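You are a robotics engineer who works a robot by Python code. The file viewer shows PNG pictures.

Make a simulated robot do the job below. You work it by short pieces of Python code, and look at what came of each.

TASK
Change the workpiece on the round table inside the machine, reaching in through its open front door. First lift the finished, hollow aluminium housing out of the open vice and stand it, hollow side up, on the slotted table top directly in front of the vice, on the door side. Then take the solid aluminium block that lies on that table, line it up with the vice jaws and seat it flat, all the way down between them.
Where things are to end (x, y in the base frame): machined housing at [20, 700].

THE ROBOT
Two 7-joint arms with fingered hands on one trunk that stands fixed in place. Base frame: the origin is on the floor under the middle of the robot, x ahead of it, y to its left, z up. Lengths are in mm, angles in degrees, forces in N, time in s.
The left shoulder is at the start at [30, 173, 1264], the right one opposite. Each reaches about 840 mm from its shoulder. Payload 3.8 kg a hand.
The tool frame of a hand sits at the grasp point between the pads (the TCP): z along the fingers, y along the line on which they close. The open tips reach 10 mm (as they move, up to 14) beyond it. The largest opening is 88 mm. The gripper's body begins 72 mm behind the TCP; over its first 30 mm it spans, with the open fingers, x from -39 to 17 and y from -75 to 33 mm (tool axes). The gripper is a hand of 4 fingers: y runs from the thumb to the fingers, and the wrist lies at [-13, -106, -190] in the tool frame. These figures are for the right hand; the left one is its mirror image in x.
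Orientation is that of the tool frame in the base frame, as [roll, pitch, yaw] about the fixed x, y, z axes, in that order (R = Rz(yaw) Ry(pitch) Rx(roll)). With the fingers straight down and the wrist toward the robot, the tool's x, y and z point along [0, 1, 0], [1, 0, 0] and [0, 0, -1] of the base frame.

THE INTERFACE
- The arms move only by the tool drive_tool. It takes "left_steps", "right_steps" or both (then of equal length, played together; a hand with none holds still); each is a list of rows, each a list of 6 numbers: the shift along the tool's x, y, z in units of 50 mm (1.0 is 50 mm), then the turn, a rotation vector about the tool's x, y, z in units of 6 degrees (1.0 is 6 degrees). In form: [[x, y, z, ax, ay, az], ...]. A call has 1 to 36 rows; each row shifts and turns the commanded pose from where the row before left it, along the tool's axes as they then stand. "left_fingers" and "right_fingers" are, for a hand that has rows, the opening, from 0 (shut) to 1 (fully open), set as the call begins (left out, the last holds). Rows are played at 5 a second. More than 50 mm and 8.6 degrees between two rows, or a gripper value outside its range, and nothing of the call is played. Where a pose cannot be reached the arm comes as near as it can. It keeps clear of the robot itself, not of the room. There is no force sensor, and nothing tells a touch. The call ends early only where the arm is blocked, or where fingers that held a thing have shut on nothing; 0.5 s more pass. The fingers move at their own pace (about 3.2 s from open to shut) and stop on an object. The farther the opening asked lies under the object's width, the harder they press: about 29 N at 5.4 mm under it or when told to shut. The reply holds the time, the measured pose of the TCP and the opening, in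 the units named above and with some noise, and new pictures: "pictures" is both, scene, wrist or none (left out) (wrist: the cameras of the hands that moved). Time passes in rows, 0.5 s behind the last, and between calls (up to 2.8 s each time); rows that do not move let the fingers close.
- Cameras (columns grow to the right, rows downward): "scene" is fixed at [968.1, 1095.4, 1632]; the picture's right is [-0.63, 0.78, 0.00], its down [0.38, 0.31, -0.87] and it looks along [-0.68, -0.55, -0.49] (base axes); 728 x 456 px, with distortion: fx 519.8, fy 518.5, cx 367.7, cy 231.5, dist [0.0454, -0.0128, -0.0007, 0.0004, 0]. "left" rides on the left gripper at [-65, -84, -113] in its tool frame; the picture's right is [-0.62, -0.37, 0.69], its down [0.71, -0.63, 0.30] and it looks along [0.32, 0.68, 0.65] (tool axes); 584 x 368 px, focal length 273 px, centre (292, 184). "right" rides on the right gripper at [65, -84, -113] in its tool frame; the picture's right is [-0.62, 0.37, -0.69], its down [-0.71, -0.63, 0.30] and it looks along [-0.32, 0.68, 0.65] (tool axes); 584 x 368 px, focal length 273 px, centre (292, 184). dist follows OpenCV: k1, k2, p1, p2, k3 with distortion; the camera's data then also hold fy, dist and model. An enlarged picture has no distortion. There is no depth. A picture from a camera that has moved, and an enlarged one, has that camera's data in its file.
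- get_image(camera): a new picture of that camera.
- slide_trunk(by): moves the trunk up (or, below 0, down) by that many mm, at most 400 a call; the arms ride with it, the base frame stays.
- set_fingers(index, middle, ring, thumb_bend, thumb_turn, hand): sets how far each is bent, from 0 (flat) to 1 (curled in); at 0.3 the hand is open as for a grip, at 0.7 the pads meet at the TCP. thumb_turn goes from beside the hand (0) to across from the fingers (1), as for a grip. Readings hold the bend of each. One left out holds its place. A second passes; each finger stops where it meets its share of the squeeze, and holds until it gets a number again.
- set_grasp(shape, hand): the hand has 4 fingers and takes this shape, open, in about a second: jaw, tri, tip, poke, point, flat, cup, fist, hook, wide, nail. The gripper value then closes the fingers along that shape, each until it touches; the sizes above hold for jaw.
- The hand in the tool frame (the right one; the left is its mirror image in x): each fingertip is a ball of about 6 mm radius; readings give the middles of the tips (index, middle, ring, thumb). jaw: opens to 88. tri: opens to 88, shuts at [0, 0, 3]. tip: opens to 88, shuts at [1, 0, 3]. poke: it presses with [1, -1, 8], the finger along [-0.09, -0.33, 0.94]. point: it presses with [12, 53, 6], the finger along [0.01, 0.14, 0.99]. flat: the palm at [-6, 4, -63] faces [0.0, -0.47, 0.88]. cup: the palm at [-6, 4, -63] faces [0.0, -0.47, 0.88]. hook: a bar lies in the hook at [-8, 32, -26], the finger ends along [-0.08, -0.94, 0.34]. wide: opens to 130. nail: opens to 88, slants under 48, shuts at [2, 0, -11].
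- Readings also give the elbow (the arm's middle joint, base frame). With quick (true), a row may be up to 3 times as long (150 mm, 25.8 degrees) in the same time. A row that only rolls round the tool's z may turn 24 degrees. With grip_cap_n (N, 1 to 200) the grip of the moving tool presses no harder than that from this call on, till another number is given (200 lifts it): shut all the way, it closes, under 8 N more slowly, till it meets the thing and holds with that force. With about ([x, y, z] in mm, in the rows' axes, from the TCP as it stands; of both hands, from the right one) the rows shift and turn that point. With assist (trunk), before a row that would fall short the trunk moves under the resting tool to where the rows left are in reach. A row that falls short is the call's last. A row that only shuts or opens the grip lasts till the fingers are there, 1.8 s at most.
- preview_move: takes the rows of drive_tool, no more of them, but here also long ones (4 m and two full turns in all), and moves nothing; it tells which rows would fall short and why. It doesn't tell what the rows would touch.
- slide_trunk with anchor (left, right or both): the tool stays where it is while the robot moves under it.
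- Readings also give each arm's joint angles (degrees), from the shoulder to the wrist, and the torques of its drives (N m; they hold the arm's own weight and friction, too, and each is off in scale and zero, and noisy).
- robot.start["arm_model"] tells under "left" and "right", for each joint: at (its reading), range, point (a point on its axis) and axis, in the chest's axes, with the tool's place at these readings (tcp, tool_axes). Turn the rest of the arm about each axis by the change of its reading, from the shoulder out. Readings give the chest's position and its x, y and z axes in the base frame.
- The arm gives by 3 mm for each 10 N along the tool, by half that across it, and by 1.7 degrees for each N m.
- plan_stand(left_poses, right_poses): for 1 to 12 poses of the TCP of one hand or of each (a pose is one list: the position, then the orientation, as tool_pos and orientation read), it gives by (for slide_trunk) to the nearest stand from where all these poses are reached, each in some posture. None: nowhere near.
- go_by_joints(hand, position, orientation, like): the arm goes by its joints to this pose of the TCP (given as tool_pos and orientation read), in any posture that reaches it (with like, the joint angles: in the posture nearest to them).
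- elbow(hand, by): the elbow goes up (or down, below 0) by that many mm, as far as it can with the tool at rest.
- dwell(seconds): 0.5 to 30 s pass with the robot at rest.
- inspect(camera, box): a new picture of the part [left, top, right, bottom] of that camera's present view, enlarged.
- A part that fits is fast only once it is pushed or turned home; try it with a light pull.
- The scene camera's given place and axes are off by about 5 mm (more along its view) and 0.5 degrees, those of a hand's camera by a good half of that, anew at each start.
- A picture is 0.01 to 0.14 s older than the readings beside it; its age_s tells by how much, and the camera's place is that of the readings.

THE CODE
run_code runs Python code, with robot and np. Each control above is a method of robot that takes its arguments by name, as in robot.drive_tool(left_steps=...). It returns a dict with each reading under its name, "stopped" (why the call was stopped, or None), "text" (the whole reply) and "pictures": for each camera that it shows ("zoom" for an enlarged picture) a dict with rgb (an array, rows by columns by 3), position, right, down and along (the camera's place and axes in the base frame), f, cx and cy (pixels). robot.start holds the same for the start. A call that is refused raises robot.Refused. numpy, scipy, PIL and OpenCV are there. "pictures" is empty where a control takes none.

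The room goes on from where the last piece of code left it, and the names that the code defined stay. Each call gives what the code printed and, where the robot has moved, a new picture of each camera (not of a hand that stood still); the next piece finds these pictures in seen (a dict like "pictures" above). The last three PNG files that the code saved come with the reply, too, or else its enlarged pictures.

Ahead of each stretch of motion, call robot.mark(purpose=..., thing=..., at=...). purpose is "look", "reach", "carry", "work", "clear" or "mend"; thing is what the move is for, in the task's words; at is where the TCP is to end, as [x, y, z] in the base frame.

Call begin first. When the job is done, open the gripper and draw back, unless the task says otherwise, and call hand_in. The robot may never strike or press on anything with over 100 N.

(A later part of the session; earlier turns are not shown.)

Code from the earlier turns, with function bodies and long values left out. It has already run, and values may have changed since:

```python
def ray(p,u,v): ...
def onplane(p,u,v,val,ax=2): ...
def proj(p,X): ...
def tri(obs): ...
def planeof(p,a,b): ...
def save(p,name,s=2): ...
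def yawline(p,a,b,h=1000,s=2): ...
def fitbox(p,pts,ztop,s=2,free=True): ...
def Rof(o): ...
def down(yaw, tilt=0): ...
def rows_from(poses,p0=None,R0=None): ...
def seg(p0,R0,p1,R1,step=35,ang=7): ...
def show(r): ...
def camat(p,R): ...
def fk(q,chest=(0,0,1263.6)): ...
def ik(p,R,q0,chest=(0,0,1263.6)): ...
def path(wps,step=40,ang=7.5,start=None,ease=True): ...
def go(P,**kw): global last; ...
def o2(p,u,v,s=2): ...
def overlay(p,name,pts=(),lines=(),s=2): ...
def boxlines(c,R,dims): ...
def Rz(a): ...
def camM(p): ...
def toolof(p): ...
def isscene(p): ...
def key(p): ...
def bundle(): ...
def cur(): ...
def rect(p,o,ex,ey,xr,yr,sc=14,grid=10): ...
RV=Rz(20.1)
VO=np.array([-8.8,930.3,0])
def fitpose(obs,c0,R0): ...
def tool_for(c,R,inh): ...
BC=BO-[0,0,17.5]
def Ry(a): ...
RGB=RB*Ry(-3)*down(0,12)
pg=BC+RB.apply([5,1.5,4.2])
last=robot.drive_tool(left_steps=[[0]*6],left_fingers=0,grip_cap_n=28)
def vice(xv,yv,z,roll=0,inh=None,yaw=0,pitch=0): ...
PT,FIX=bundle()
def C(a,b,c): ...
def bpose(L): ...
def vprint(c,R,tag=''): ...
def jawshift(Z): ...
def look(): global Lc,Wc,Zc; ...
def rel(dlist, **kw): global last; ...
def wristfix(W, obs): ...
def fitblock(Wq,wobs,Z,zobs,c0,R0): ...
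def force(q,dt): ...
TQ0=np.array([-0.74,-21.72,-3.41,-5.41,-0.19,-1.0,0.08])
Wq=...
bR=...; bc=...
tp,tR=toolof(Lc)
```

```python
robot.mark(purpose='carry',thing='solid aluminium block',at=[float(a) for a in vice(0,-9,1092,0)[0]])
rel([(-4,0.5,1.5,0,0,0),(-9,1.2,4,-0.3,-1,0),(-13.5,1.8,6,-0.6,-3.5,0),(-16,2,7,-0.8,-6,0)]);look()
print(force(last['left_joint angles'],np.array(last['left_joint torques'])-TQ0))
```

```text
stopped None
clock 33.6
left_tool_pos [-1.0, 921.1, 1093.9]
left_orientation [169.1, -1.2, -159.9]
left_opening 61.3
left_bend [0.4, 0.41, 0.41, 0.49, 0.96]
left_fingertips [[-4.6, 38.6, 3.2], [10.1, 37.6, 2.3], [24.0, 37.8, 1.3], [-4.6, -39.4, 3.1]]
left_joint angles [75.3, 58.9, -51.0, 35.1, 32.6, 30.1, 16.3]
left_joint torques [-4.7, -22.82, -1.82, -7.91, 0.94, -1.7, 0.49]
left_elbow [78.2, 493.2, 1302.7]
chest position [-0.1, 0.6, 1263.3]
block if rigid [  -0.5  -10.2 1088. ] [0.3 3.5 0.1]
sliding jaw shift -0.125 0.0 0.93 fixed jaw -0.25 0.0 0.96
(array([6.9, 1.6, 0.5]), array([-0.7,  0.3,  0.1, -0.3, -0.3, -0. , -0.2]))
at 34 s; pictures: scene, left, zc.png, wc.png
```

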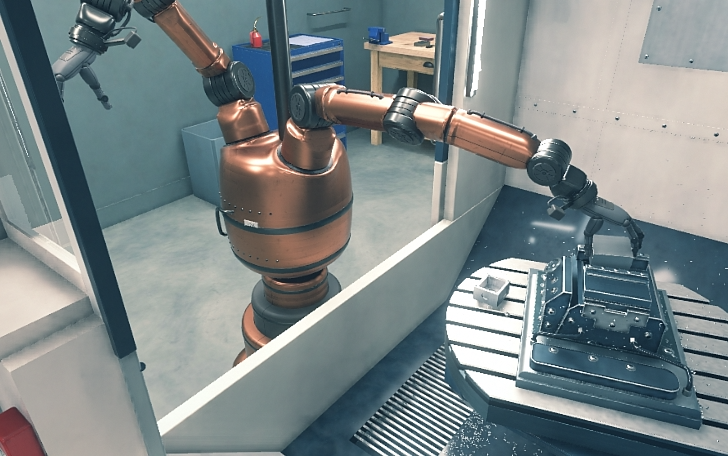

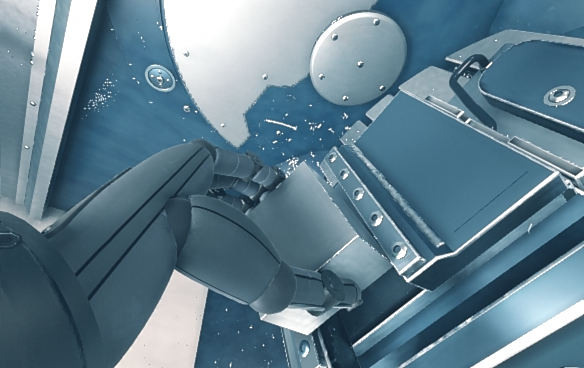

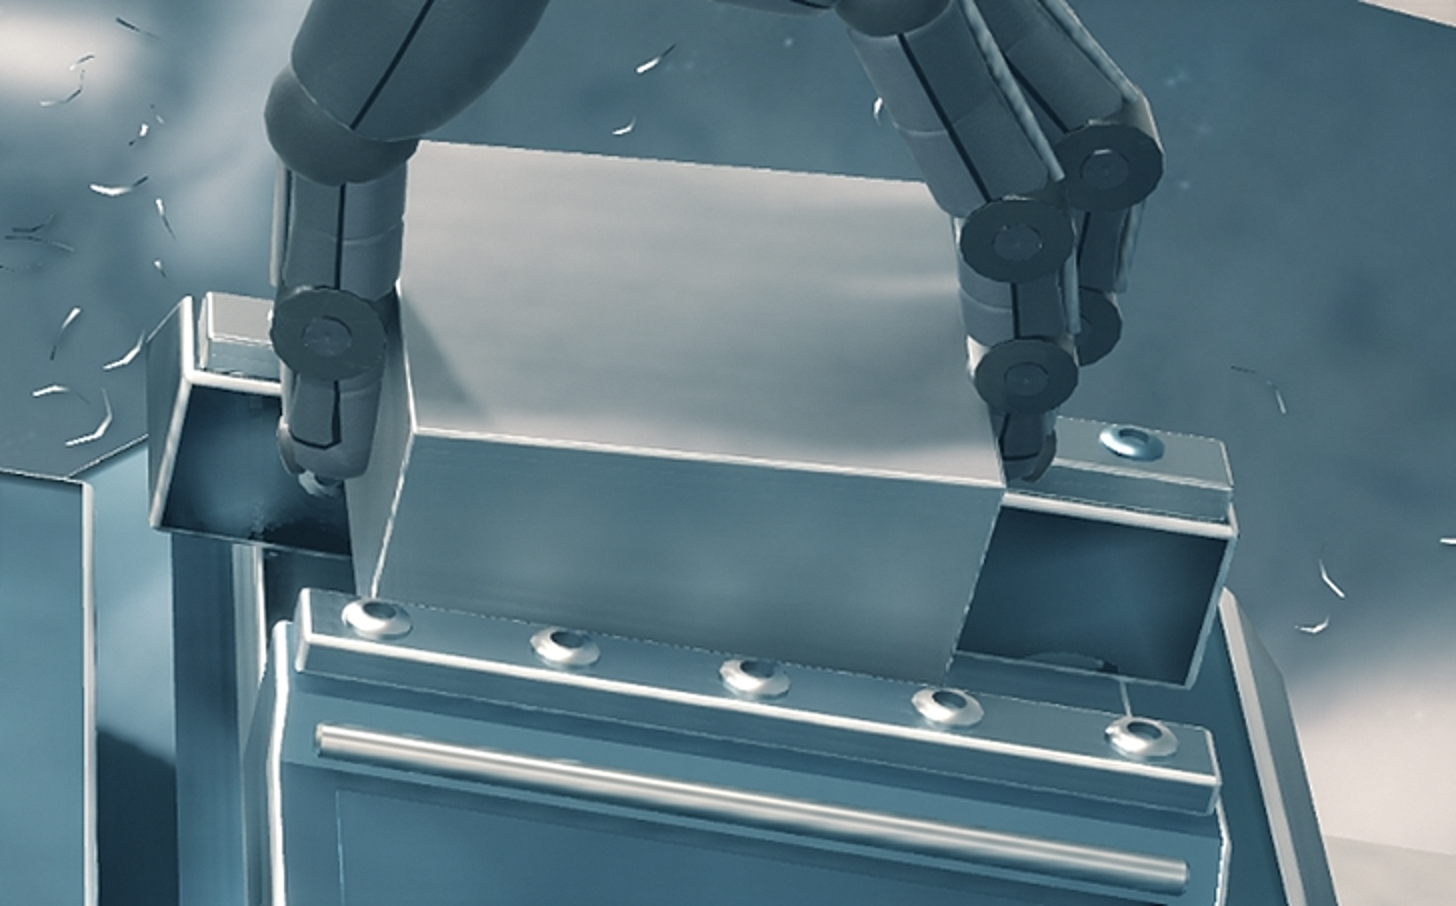

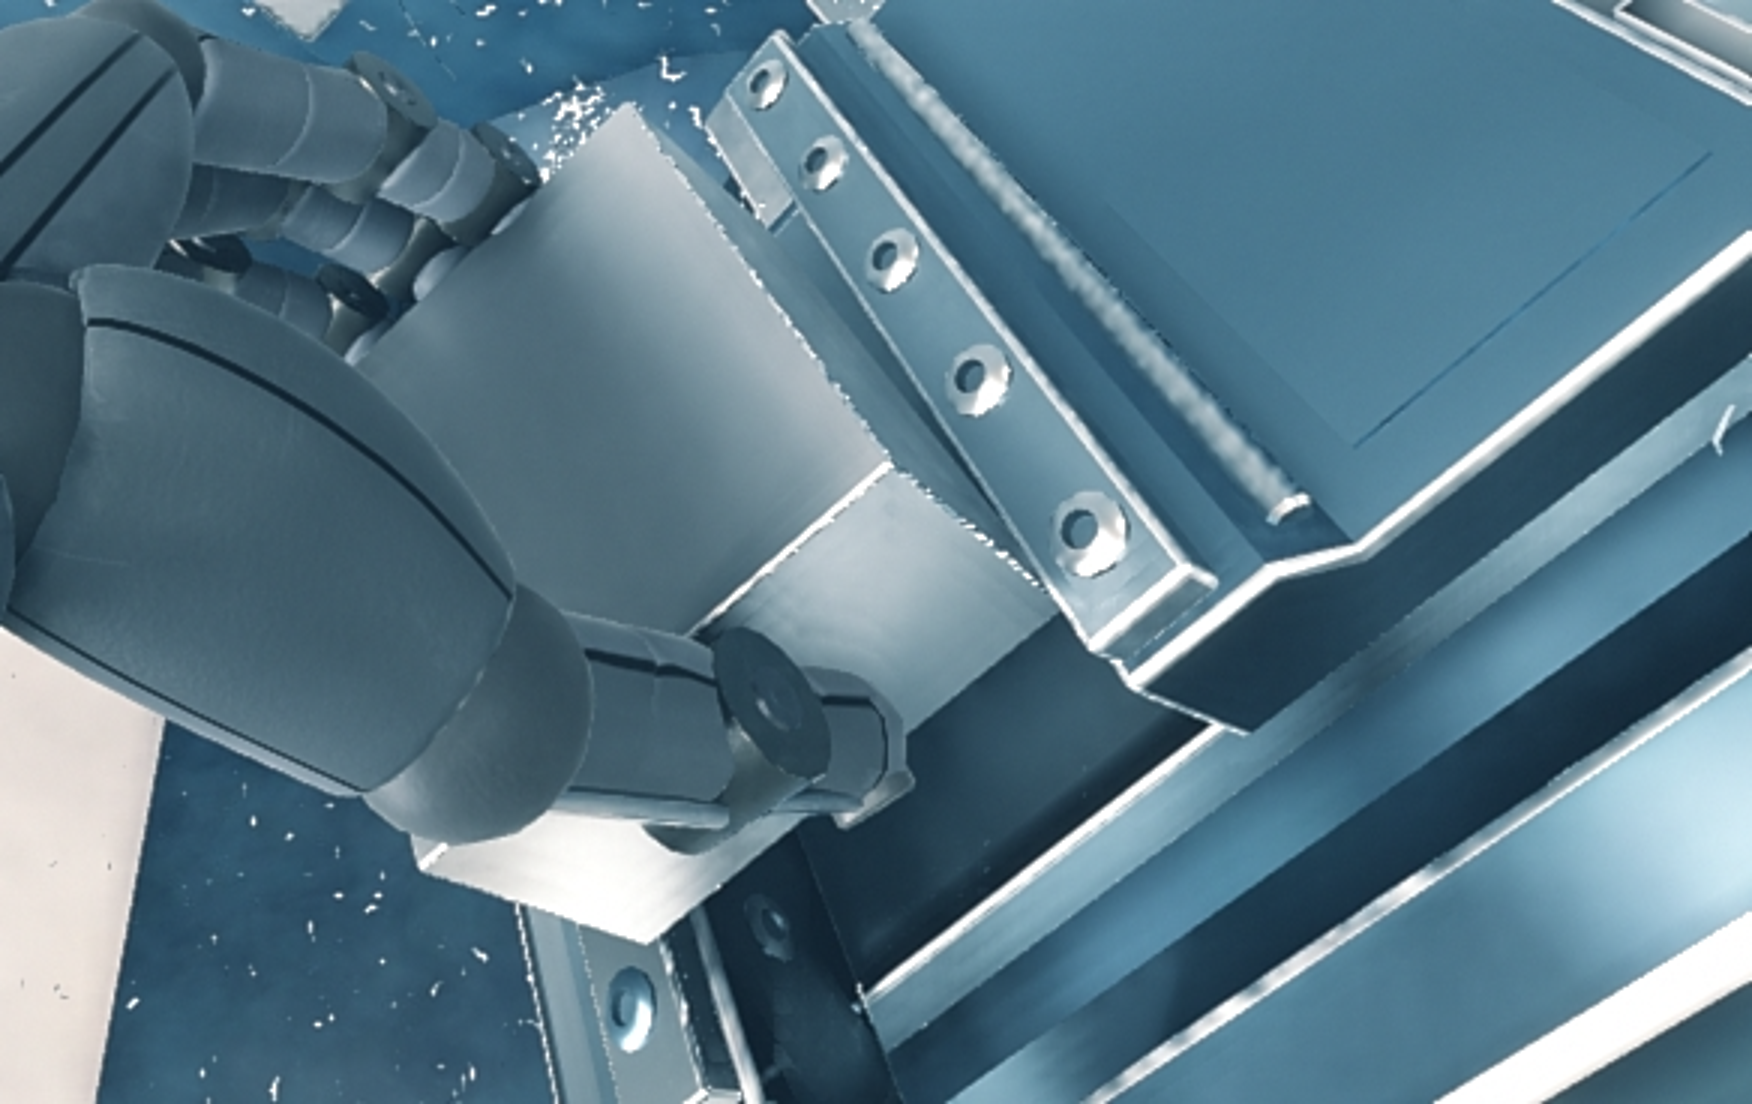

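```python
Wq=wristfix(Wc,dict(nb1=(1079,529),nb2=(969,375),nb3=(884,256),nb4=(815,159),nb5=(759,79),fb1=(623,1008),fbolt=(769,924)))
bc,bR=fitblock(Wq,{(1,-1,1):(889,464),(1,1,1):(631,103),(-1,-1,1):(420,868),(-1,-1,-1):(649,944)},Zc,{(1,-1,1):(415,431),(1,1,1):(1005,485)},bc,bR)
def report():
    vprint(bc,bR)
    for k in [(1,-1,-1),(1,1,-1),(-1,-1,-1),(-1,1,-1)]: print(k,RV.inv().apply(bc+bR.apply(np.array(k)*[30,35,17.5])-VO))
    for y in (-43,22): print('near bar edge in block frame',bR.inv().apply(VO+RV.apply([29.9,y,1072.6])-bc),'far',bR.inv().apply(VO+RV.apply([-29.3,y,1074.8])-bc))
    tp,tR=toolof(Lc)
    for t in last['left_fingertips']: print(bR.inv().apply(tp+tR.apply(t)-bc))
report()
```

```text
wrist corr [0.13, -0.8, 1.38, -0.09, 0.01, 0.04] 1.6876303409150069
res [ 0.3 -0.1 -0.   0.1  0.4  0.2 -0.4 -0.1  0.  -0.5  0.2  0.2]
 [  -0.2  -12.2 1089.8] [1.3 9.7 4.4]
(1, -1, -1) [  28.8  -44.6 1066.7]
(1, 1, -1) [  23.7   25.2 1068.2]
(-1, -1, -1) [ -30.1  -49.2 1076.8]
(-1, 1, -1) [ -35.2   20.6 1078.4]
near bar edge in block frame [ 30.2 -33.3 -11.5] far [-28.4 -29.  -19.4]
near bar edge in block frame [ 35.1  31.5 -12.1] far [-23.5  35.8 -20. ]
[10.7 38.3  7.9]
[-4.  38.2  6.3]
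[-17.8  39.2   5.3]
[  7.2 -38.4  -5.8]
at 34 s; pictures: none, as the robot has not moved
```

```python
tp,tR=toolof(Lc);b_in=(tR.inv().apply(bc-tp),tR.inv()*bR)
rel([(0.6,0,0.5,-0.5,-1.5,-2),(1.3,0,0.8,-1,-3,-4.2),(1.5,0,-0.8,-1.3,-4.3,-4.4),(1.5,0,-2.5,-1.3,-5,-4.4)],grip_cap_n=18);look()
print(force(last['left_joint angles'],np.array(last['left_joint torques'])-TQ0))
```

```text
stopped None
clock 34.8
left_tool_pos [1.5, 920.9, 1093.1]
left_orientation [170.4, 4.0, -163.9]
left_opening 64.2
left_bend [0.39, 0.4, 0.41, 0.46, 0.98]
left_fingertips [[-4.6, 38.6, 3.2], [9.7, 39.5, 3.2], [24.5, 37.5, 0.2], [-1.9, -39.2, 2.8]]
left_joint angles [79.2, 55.9, -40.4, 37.4, 37.6, 27.2, 4.5]
left_joint torques [-4.02, -20.92, -1.38, -6.8, 0.7, -0.79, 0.2]
left_elbow [63.8, 493.5, 1317.2]
chest position [0.0, 0.6, 1263.4]
block if rigid [   2.1  -13.3 1090.5] [-0.2  4.5  0.1]
sliding jaw shift -0.25 0.0 0.92 fixed jaw -0.25 0.0 0.95
(array([ 5.4, -0.5, -1.2]), array([-0.7, -0. , -0.1,  0.3, -0.2, -0.1,  0. ]))
at 35 s; pictures: scene, left, zc.png, wc.png
```

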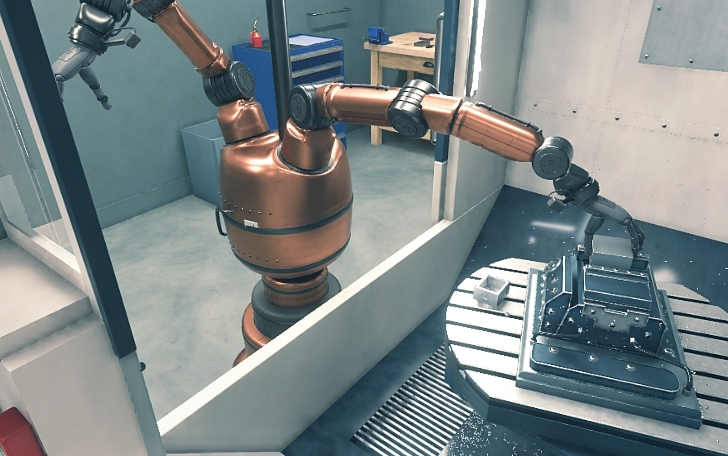

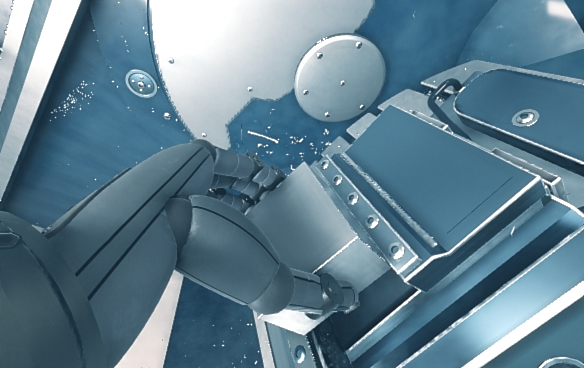

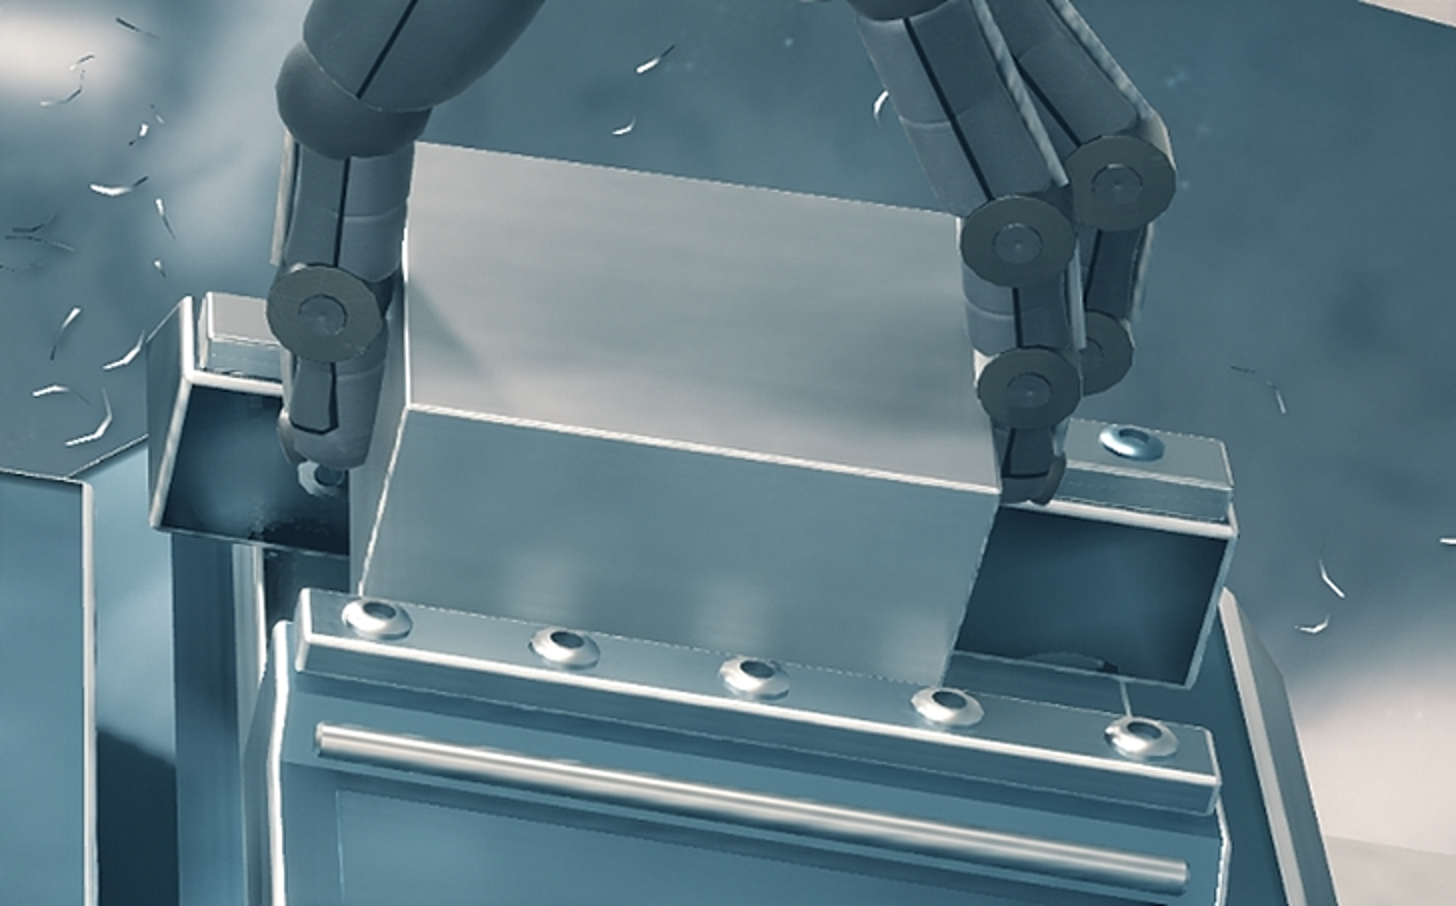

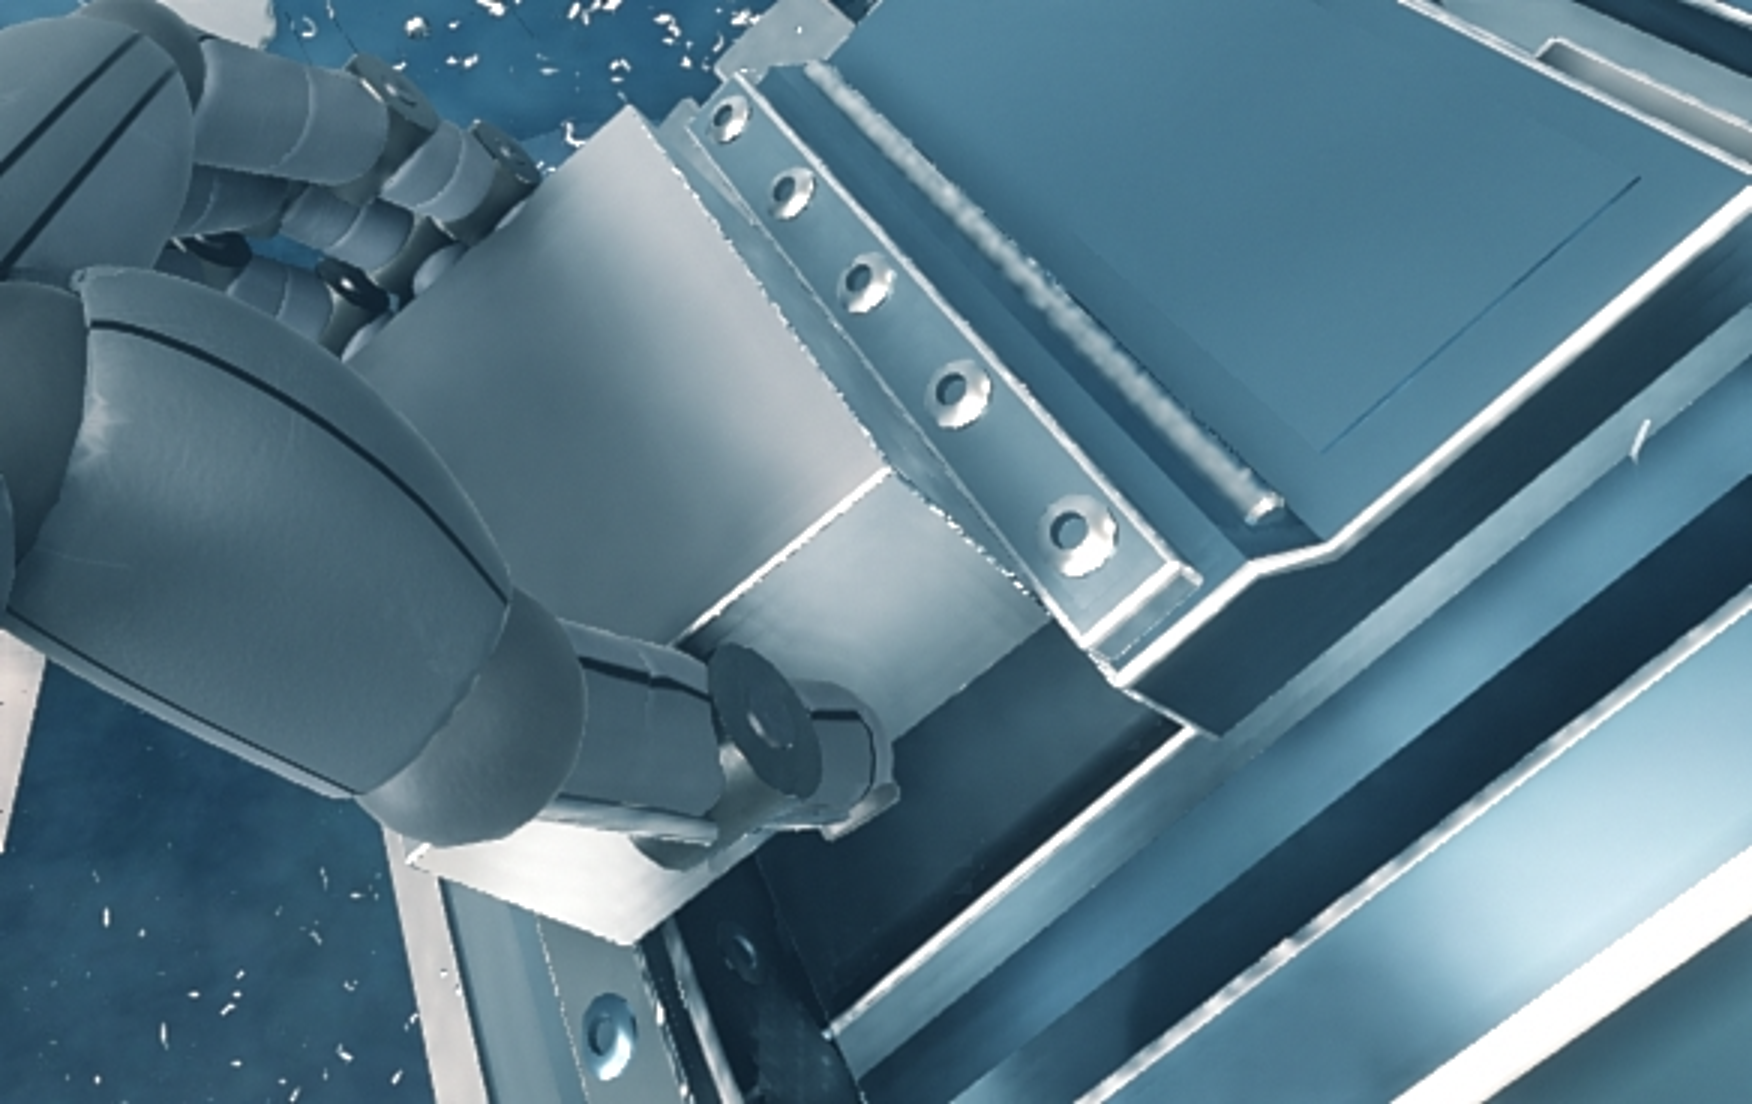

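```python
Wq=wristfix(Wc,dict(nb1=(1069,529),nb2=(951,388),nb3=(858,278),nb4=(783,189),nb5=(722,114),fb1=(602,1034),fbolt=(740,951)))
bc,bR=fitblock(Wq,{(1,-1,1):(888,469),(1,1,1):(630,106),(-1,-1,1):(408,863),(-1,-1,-1):(632,945)},Zc,{(1,-1,1):(408,406),(1,1,1):(1001,491)},bc,bR)
report()
qn=np.array(last['left_joint angles'])
def trace(P,q):
    out=[]
    for p,R in P:
        q,e=ik(np.array(p),R,q);out.append(np.r_[q,e,fk(q)[2][3]])
    return np.array(out)
for yaw,tilt in [(2,0),(-8,0)]:
    Rp=Rz(yaw)*Ry(42)*down(0,tilt);pp=BC+Rz(yaw).apply([13,0,1.5])-Rp.apply([9,0,2])
    Rf=RV*Ry(-48)*down(0,tilt);pf=VO+RV.apply([0,0,1086.2])-Rf.apply([9,0,2])
    q=np.array([57.9,52.2,-25.4,91.4,14.0,-26.3,15.4])
    P=seg(pg,RGB,pp,Rp)+path([(pp+[-5,0,60],Rp),(VO+RV.apply([70,-190,1130]),Rz(12)*Ry(-5)*down(0,tilt)),(pf+[0,0,60],Rf),(pf,Rf)],start=(pp,Rp))
    print(trace(P,q))
```

```text
wrist corr [-0.43, 0.41, -0.26, -0.09, -0.01, -0.04] 0.8395145895487417
res [-0.  -0.2 -0.2  0.1  0.4  0.2 -0.4 -0.2 -0.2 -0.3 -0.   0.3]
 [   1.3  -11.3 1089.2] [0.1 6.1 0. ]
(1, -1, -1) [  29.3  -46.3 1068.6]
(1, 1, -1) [  29.3   23.7 1068.7]
(-1, -1, -1) [ -30.3  -46.3 1075. ]
(-1, 1, -1) [ -30.3   23.7 1075. ]
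near bar edge in block frame [ 30.2 -31.7 -13.4] far [-28.9 -31.7 -17.6]
near bar edge in block frame [ 30.2  33.3 -13.5] far [-28.9  33.3 -17.6]
[11.  36.4  9.4]
[-3.  38.3  7. ]
[-18.1  36.8   6.9]
[  5.3 -40.1  -4.2]
[[  49.3   56.1  -36.1   88.1   23.6  -18.7   11.     0.   198.7  441.7
  1332.2]
 [  41.3   62.3  -48.4   84.6   30.8   -9.6   10.4    0.   235.   420.
  1311.2]
 [  35.5   70.2  -60.5   80.3   33.9    0.8   14.     0.   263.8  397.3
  1280.7]
 [  32.8   77.5  -69.6   75.2   33.3   11.    19.1    0.   278.6  381.
  1249.8]
 [  32.4   83.1  -76.1   69.1   30.9   20.7   23.5    0.   282.4  372.8
  1223.7]
 [  33.6   87.2  -80.8   61.9   27.8   30.1   27.     0.   279.   371.5
  1202.2]
 [  36.    90.4  -84.4   53.2   24.5   39.7   29.5    0.   269.7  376.4
  1183.8]
 [  34.7   88.7  -84.1   55.9   24.4   38.9   27.8    0.   274.9  374.1
  1194.6]
 [  32.1   85.2  -83.9   60.6   24.1   37.8   24.6    0.   283.3  370.1
  1216.8]
 [  29.6   79.4  -82.5   67.1   24.9   34.5   20.7    0.   288.8  368.1
  1251. ]
 [  28.    71.4  -79.6   73.5   27.    30.    16.6    0.   285.1  371.
  1295.1]
 [  27.5   63.   -76.7   78.2   28.7   26.6   12.6    0.   271.8  376.1
  1338.2]
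 [  28.2   54.7  -73.5   81.4   30.4   24.1    8.7    0.   250.5  382.1
  1377.5]
 [  30.3   46.8  -69.6   83.6   32.3   22.2    5.     0.   223.2  388.3
  1410.8]
 [  34.1   39.7  -64.3   84.8   34.9   20.7    1.     0.   192.   394.6
  1436.9]
 [  40.4   33.7  -57.    85.5   38.9   19.5   -4.1    0.   158.9  401.5
  1454.9]
 [  50.5   29.3  -46.4   85.3   46.2   18.   -12.1    0.   123.9  410.8
  1463.8]
 [  63.6   29.3  -36.    80.4   57.4   20.7  -22.2    0.    92.3  427.4
  1455.6]
 [  74.7   33.6  -30.4   70.9   66.5   27.3  -26.5    0.    66.1  448.7
  1431.4]
 [  83.9   40.6  -27.4   57.4   71.5   34.8  -23.9    0.    38.2  470.1
  1394.4]
 [  91.8   49.4  -25.5   40.7   74.4   41.1  -16.6    0.     6.   485.9
  1347.2]
 [  98.4   59.4  -24.4   21.7   76.    45.4   -6.4    0.   -27.8  491.2
  1293.2]
 [  99.9   62.   -22.2   19.1   78.3   44.9   -6.7    0.   -35.3  490.8
  1278.1]
 [ 100.9   67.8  -22.    13.1   78.3   43.7   -5.9    0.1  -42.   489.2
  1245.9]
 [ 101.    69.3  -19.9   13.1   77.7   42.4   -7.7    1.1  -41.8  488.5
  1236.8]]
[[  50.4   55.5  -34.5   88.8   21.8  -20.4   10.5    0.   194.2  444.
  1334. ]
 [  43.3   60.2  -44.5   86.2   28.1  -13.8    7.9    0.   225.4  426.2
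  1318.7]
 [  37.3   66.7  -55.    83.2   32.3   -6.1    8.1    0.   254.2  405.4
  1295.1]
 [  33.2   73.7  -64.3   79.7   33.7    2.    10.5    0.   274.8  385.8
  1267.1]
 [  31.1   80.   -71.7   75.7   32.8    9.8   13.6    0.   286.   370.8
  1239.9]
 [  30.4   85.2  -77.4   71.3   30.8   17.1   16.3    0.   289.9  361.1
  1216.1]
 [  30.7   89.4  -81.9   66.3   28.1   24.    18.4    0.   289.   356.
  1195.8]
 [  29.6   87.3  -81.5   68.5   27.7   23.4   16.7    0.   292.7  355.
  1208.1]
 [  27.5   83.2  -81.1   72.5   26.9   22.6   13.5    0.   298.1  353.
  1233.5]
 [  25.9   76.4  -79.3   77.2   27.1   20.8   10.2    0.   297.7  356.
  1271. ]
 [  25.6   67.9  -76.3   81.2   28.2   18.8    7.3    0.   287.1  364.1
  1315.3]
 [  26.1   59.6  -73.6   83.9   29.3   17.8    4.7    0.   269.   372.2
  1355.8]
 [  27.5   51.9  -70.8   85.5   30.6   17.5    2.5    0.   245.6  379.6
  1390.7]
 [  30.    44.9  -67.5   86.2   32.3   17.8    0.5    0.   218.9  386.4
  1418.9]
 [  33.8   38.9  -63.2   86.3   34.7   18.3   -1.6    0.   190.8  393.
  1440. ]
 [  39.4   34.1  -57.6   85.9   38.3   18.9   -4.3    0.   162.5  400.
  1454.2]
 [  48.2   29.9  -48.6   85.6   44.6   18.2  -10.4    0.   130.6  408.6
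  1463.1]
 [  61.5   29.1  -37.5   81.3   55.8   20.1  -20.8    0.    97.2  424.7
  1457.4]
 [  73.3   33.   -31.1   72.2   65.6   26.4  -26.3    0.    69.9  446.1
  1434.7]
 [  83.    39.9  -27.8   58.9   71.2   34.1  -24.3    0.    41.6  468.3
  1398.3]
 [  91.2   48.7  -25.8   42.    74.3   40.7  -17.2    0.     8.8  485.1
  1350.9]
 [  98.1   58.9  -24.6   22.6   76.    45.2   -7.     0.   -26.1  491.2
  1295.8]
 [  99.9   62.   -22.4   19.1   78.4   45.    -6.6    0.   -35.3  490.8
  1278.5]
 [ 100.9   67.7  -22.2   13.1   78.5   43.8   -5.9    0.1  -42.   489.2
  1246.2]
 [ 101.    69.3  -20.1   13.1   77.9   42.4   -7.7    1.1  -41.8  488.5
  1236.8]]
at 35 s; pictures: none, as the robot has not moved
```

```python
tp,tR=toolof(Lc);b_in=(tR.inv().apply(bc-tp),tR.inv()*bR)
RB2=Rz(-2);BC2=np.array([163,744,914.2])
w=[vice(-2,-13,1108,5),vice(8,-70,1130,4,yaw=-2),vice(60,-185,1120,2,yaw=-10),tool_for(BC2+[-10,2,140],Rz(3),b_in),tool_for(BC2+[0,0,60],RB2,b_in),tool_for(BC2+[0,0,22],RB2,b_in)]
P=[vice(-1.5,-11.5,1095,6)];P+=path(w,step=32,start=P[0])
pv=robot.preview_move(left_steps=rows_from(P))['text'];print(len(P),pv)
print(np.array([RV.inv().apply(a-VO) for a,b in P]))
if pv.startswith('every'):
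    robot.mark(purpose='mend',thing='solid aluminium block',at=[float(a) for a in tool_for(BC2,RB2,b_in)[0]])
    go(P)
    Lc=robot.get_image(camera='left')['pictures']['left']
    Zc=robot.inspect(camera='scene',box=[435,287,535,354])['pictures']['zoom'];save(Zc,'zc.png')
    Wc=robot.inspect(camera='left',box=[230,140,480,368])['pictures']['zoom'];save(Wc,'wc.png',3)
    c,R=bpose(Lc);print(c,R.as_euler('xyz',degrees=True))
```

```text
16 every row is in reach
left fingertips at the last pose, as now bent (base frame): [[178.0, 782.0, 945.0], [165.0, 783.0, 942.0], [150.0, 783.0, 943.0], [171.0, 705.0, 931.0]]
[[   3.4  -13.3 1099.5]
 [   3.   -14.4 1110.8]
 [   3.7  -26.9 1123.6]
 [  10.   -60.9 1133.8]
 [  18.6  -90.6 1134.4]
 [  30.7 -121.  1133. ]
 [  44.6 -150.7 1130.5]
 [  58.3 -176.8 1126.9]
 [  70.2 -198.  1119.4]
 [  82.  -217.7 1095.7]
 [  91.  -230.5 1065.6]
 [  96.  -234.3 1037.2]
 [  99.6 -236.6 1006.1]
 [ 100.7 -237.3  974.9]
 [ 100.7 -237.3  951.9]
 [ 100.7 -237.3  941.2]]
stopped None
clock 38.5
left_tool_pos [171.3, 743.5, 940.6]
left_orientation [169.9, 10.7, 173.9]
left_opening 65.0
left_bend [0.4, 0.4, 0.4, 0.44, 0.99]
left_fingertips [[-5.0, 39.1, 4.1], [9.1, 39.2, 4.2], [22.9, 38.9, -0.5], [1.0, -40.4, 2.7]]
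left_joint angles [92.4, 46.4, 18.1, 94.5, 6.1, -27.1, -9.6]
left_joint torques [-0.65, -18.14, 2.43, -4.27, -0.06, -1.04, 0.1]
left_elbow [31.7, 482.5, 1362.4]
chest position [1.3, 0.4, 1263.7]
[167.  746.3 934.7] [ 0.  -0.5 -1.9]
at 38 s; pictures: scene, left, zc.png, wc.png
```

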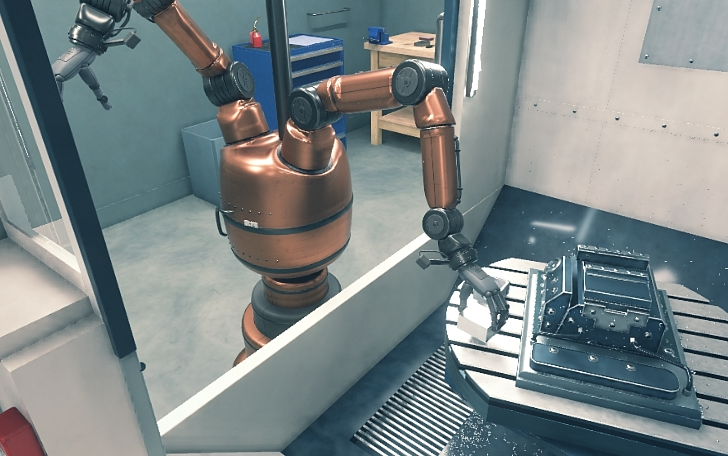

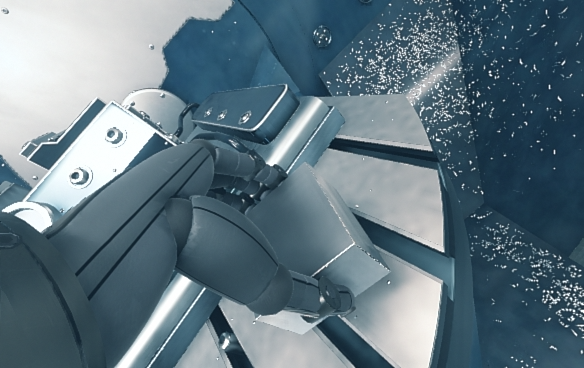

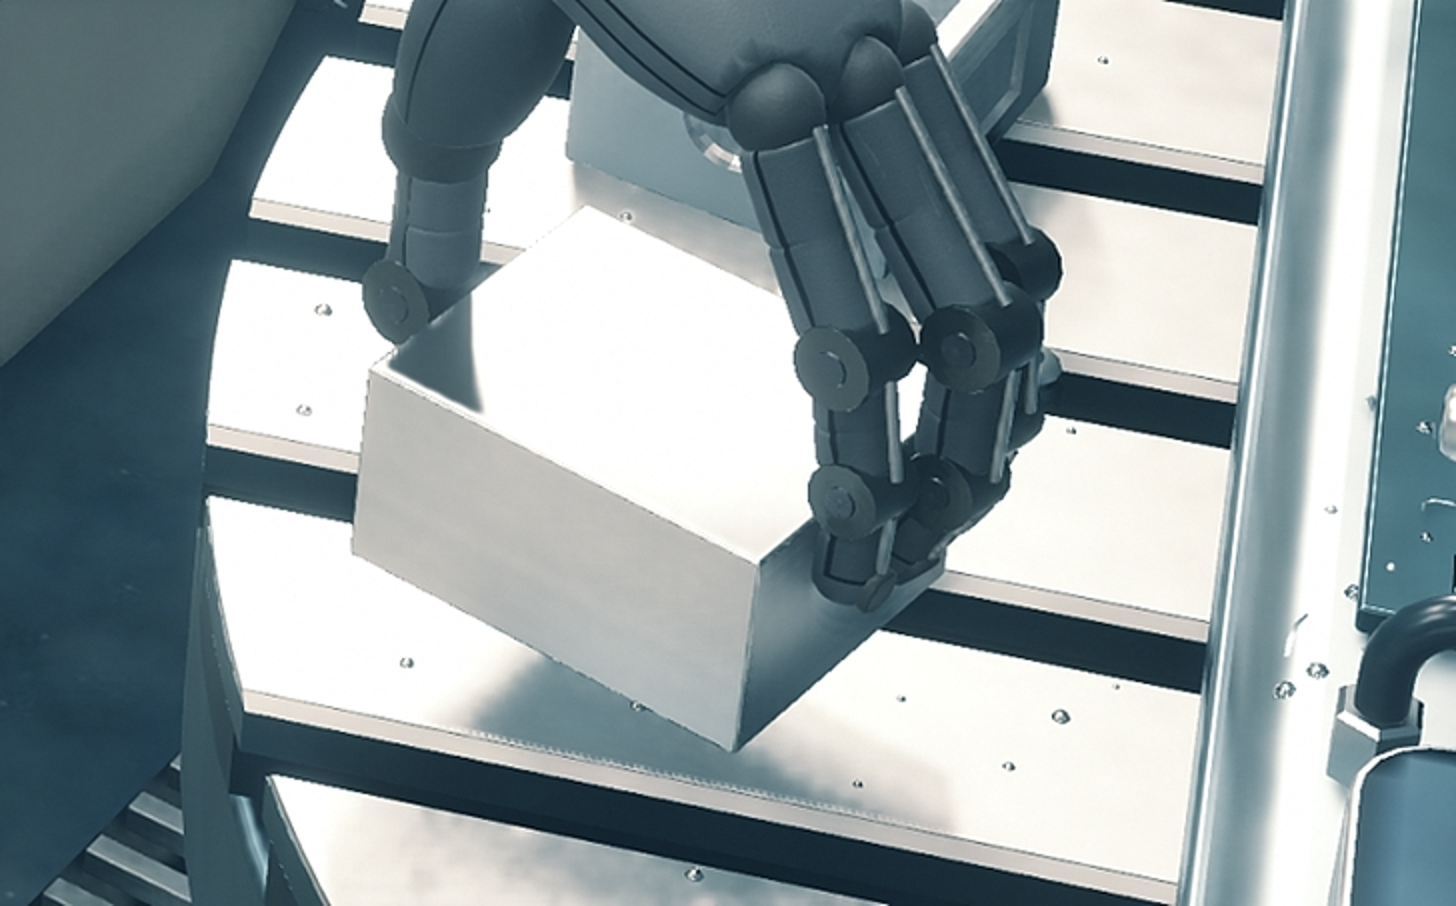

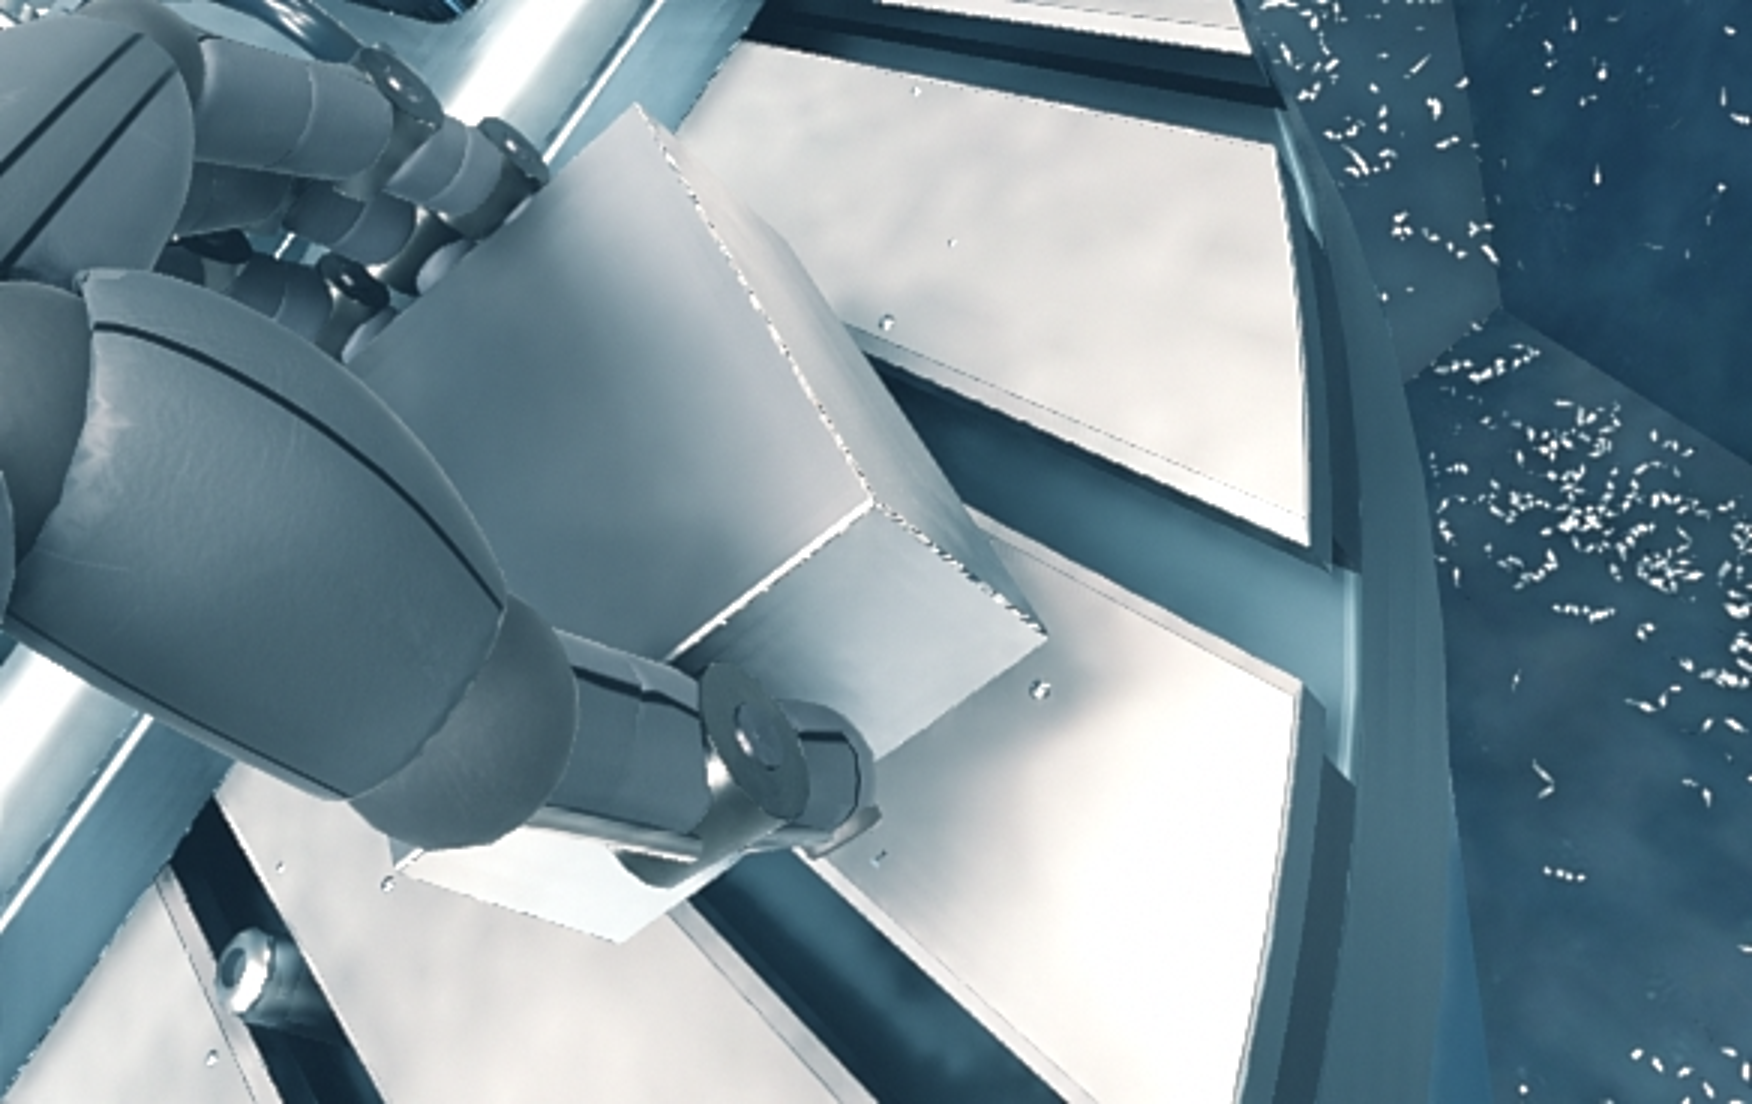

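```python
bc,bR=fitblock(FIX(Wc),{(1,-1,1):(874,501),(1,1,1):(636,102),(1,-1,-1):(1049,634),(-1,-1,1):(396,870),(-1,-1,-1):(620,943)},Zc,{(1,-1,1):(370,370),(1,1,1):(756,564),(1,-1,-1):(352,552),(1,1,-1):(734,752),(-1,-1,1):(586,205)},c,R)
print(bc,bR.as_euler('xyz',degrees=True))
tp,tR=toolof(Lc);b_in=(tR.inv().apply(bc-tp),tR.inv()*bR)
RB2=Rz(bR.as_euler('xyz',degrees=True)[2]);BC2=np.array([bc[0],bc[1],914.3])
P=[tool_for(BC2+[0,0,h],RB2,b_in) for h in (14,7,2.5,0)]
go(P)
print(bpose(robot.get_image(camera='left')['pictures']['left'])[0])
last=robot.drive_tool(left_steps=[[0]*6],left_fingers=1);show(last)
Lc=robot.get_image(camera='left')['pictures']['left']
Zc=robot.inspect(camera='scene',box=[435,290,535,357])['pictures']['zoom'];save(Zc,'zc.png')
Wc=robot.inspect(camera='left',box=[230,140,480,368])['pictures']['zoom'];save(Wc,'wc.png',3)
```

```text
res [ 0.   0.  -0.3 -0.5 -0.1 -0.2 -0.4  0.6 -0.5 -0.  -0.4  0.1  0.3  0.5
 -0.5 -0.1 -0.1  0.  -0.2  0.7]
[167.1 744.8 936.5] [ 1.  -1.8 -5.2]
stopped None
clock 39.6
left_tool_pos [170.7, 743.3, 918.8]
left_orientation [170.6, 8.9, 174.3]
left_opening 65.6
left_bend [0.4, 0.4, 0.4, 0.44, 0.98]
left_fingertips [[-5.0, 39.1, 4.1], [9.1, 39.2, 4.2], [22.9, 38.9, -0.5], [-1.0, -39.2, 3.1]]
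left_joint angles [90.1, 49.3, 15.5, 91.9, 7.8, -27.3, -11.2]
left_joint torques [-1.07, -18.39, 2.32, -4.51, -0.05, -1.01, 0.06]
left_elbow [39.2, 485.8, 1345.1]
chest position [1.3, 0.5, 1263.7]
[167.5 744.7 915.6]
stopped None
clock 41.9
left_tool_pos [170.7, 743.3, 918.4]
left_orientation [170.6, 8.9, 174.3]
left_opening 81.7
left_bend [0.31, 0.3, 0.3, 0.35, 0.97]
left_fingertips [[-4.4, 48.1, 2.6], [9.3, 50.6, 3.6], [22.9, 51.3, 0.3], [0.2, -50.3, 0.7]]
left_joint angles [90.1, 49.4, 15.5, 92.0, 7.8, -27.4, -11.1]
left_joint torques [-0.93, -15.75, 1.68, -3.61, 0.02, -0.42, -0.01]
left_elbow [40.5, 486.6, 1345.0]
chest position [1.1, 0.0, 1263.7]
at 42 s; pictures: scene, left, zc.png, wc.png
```

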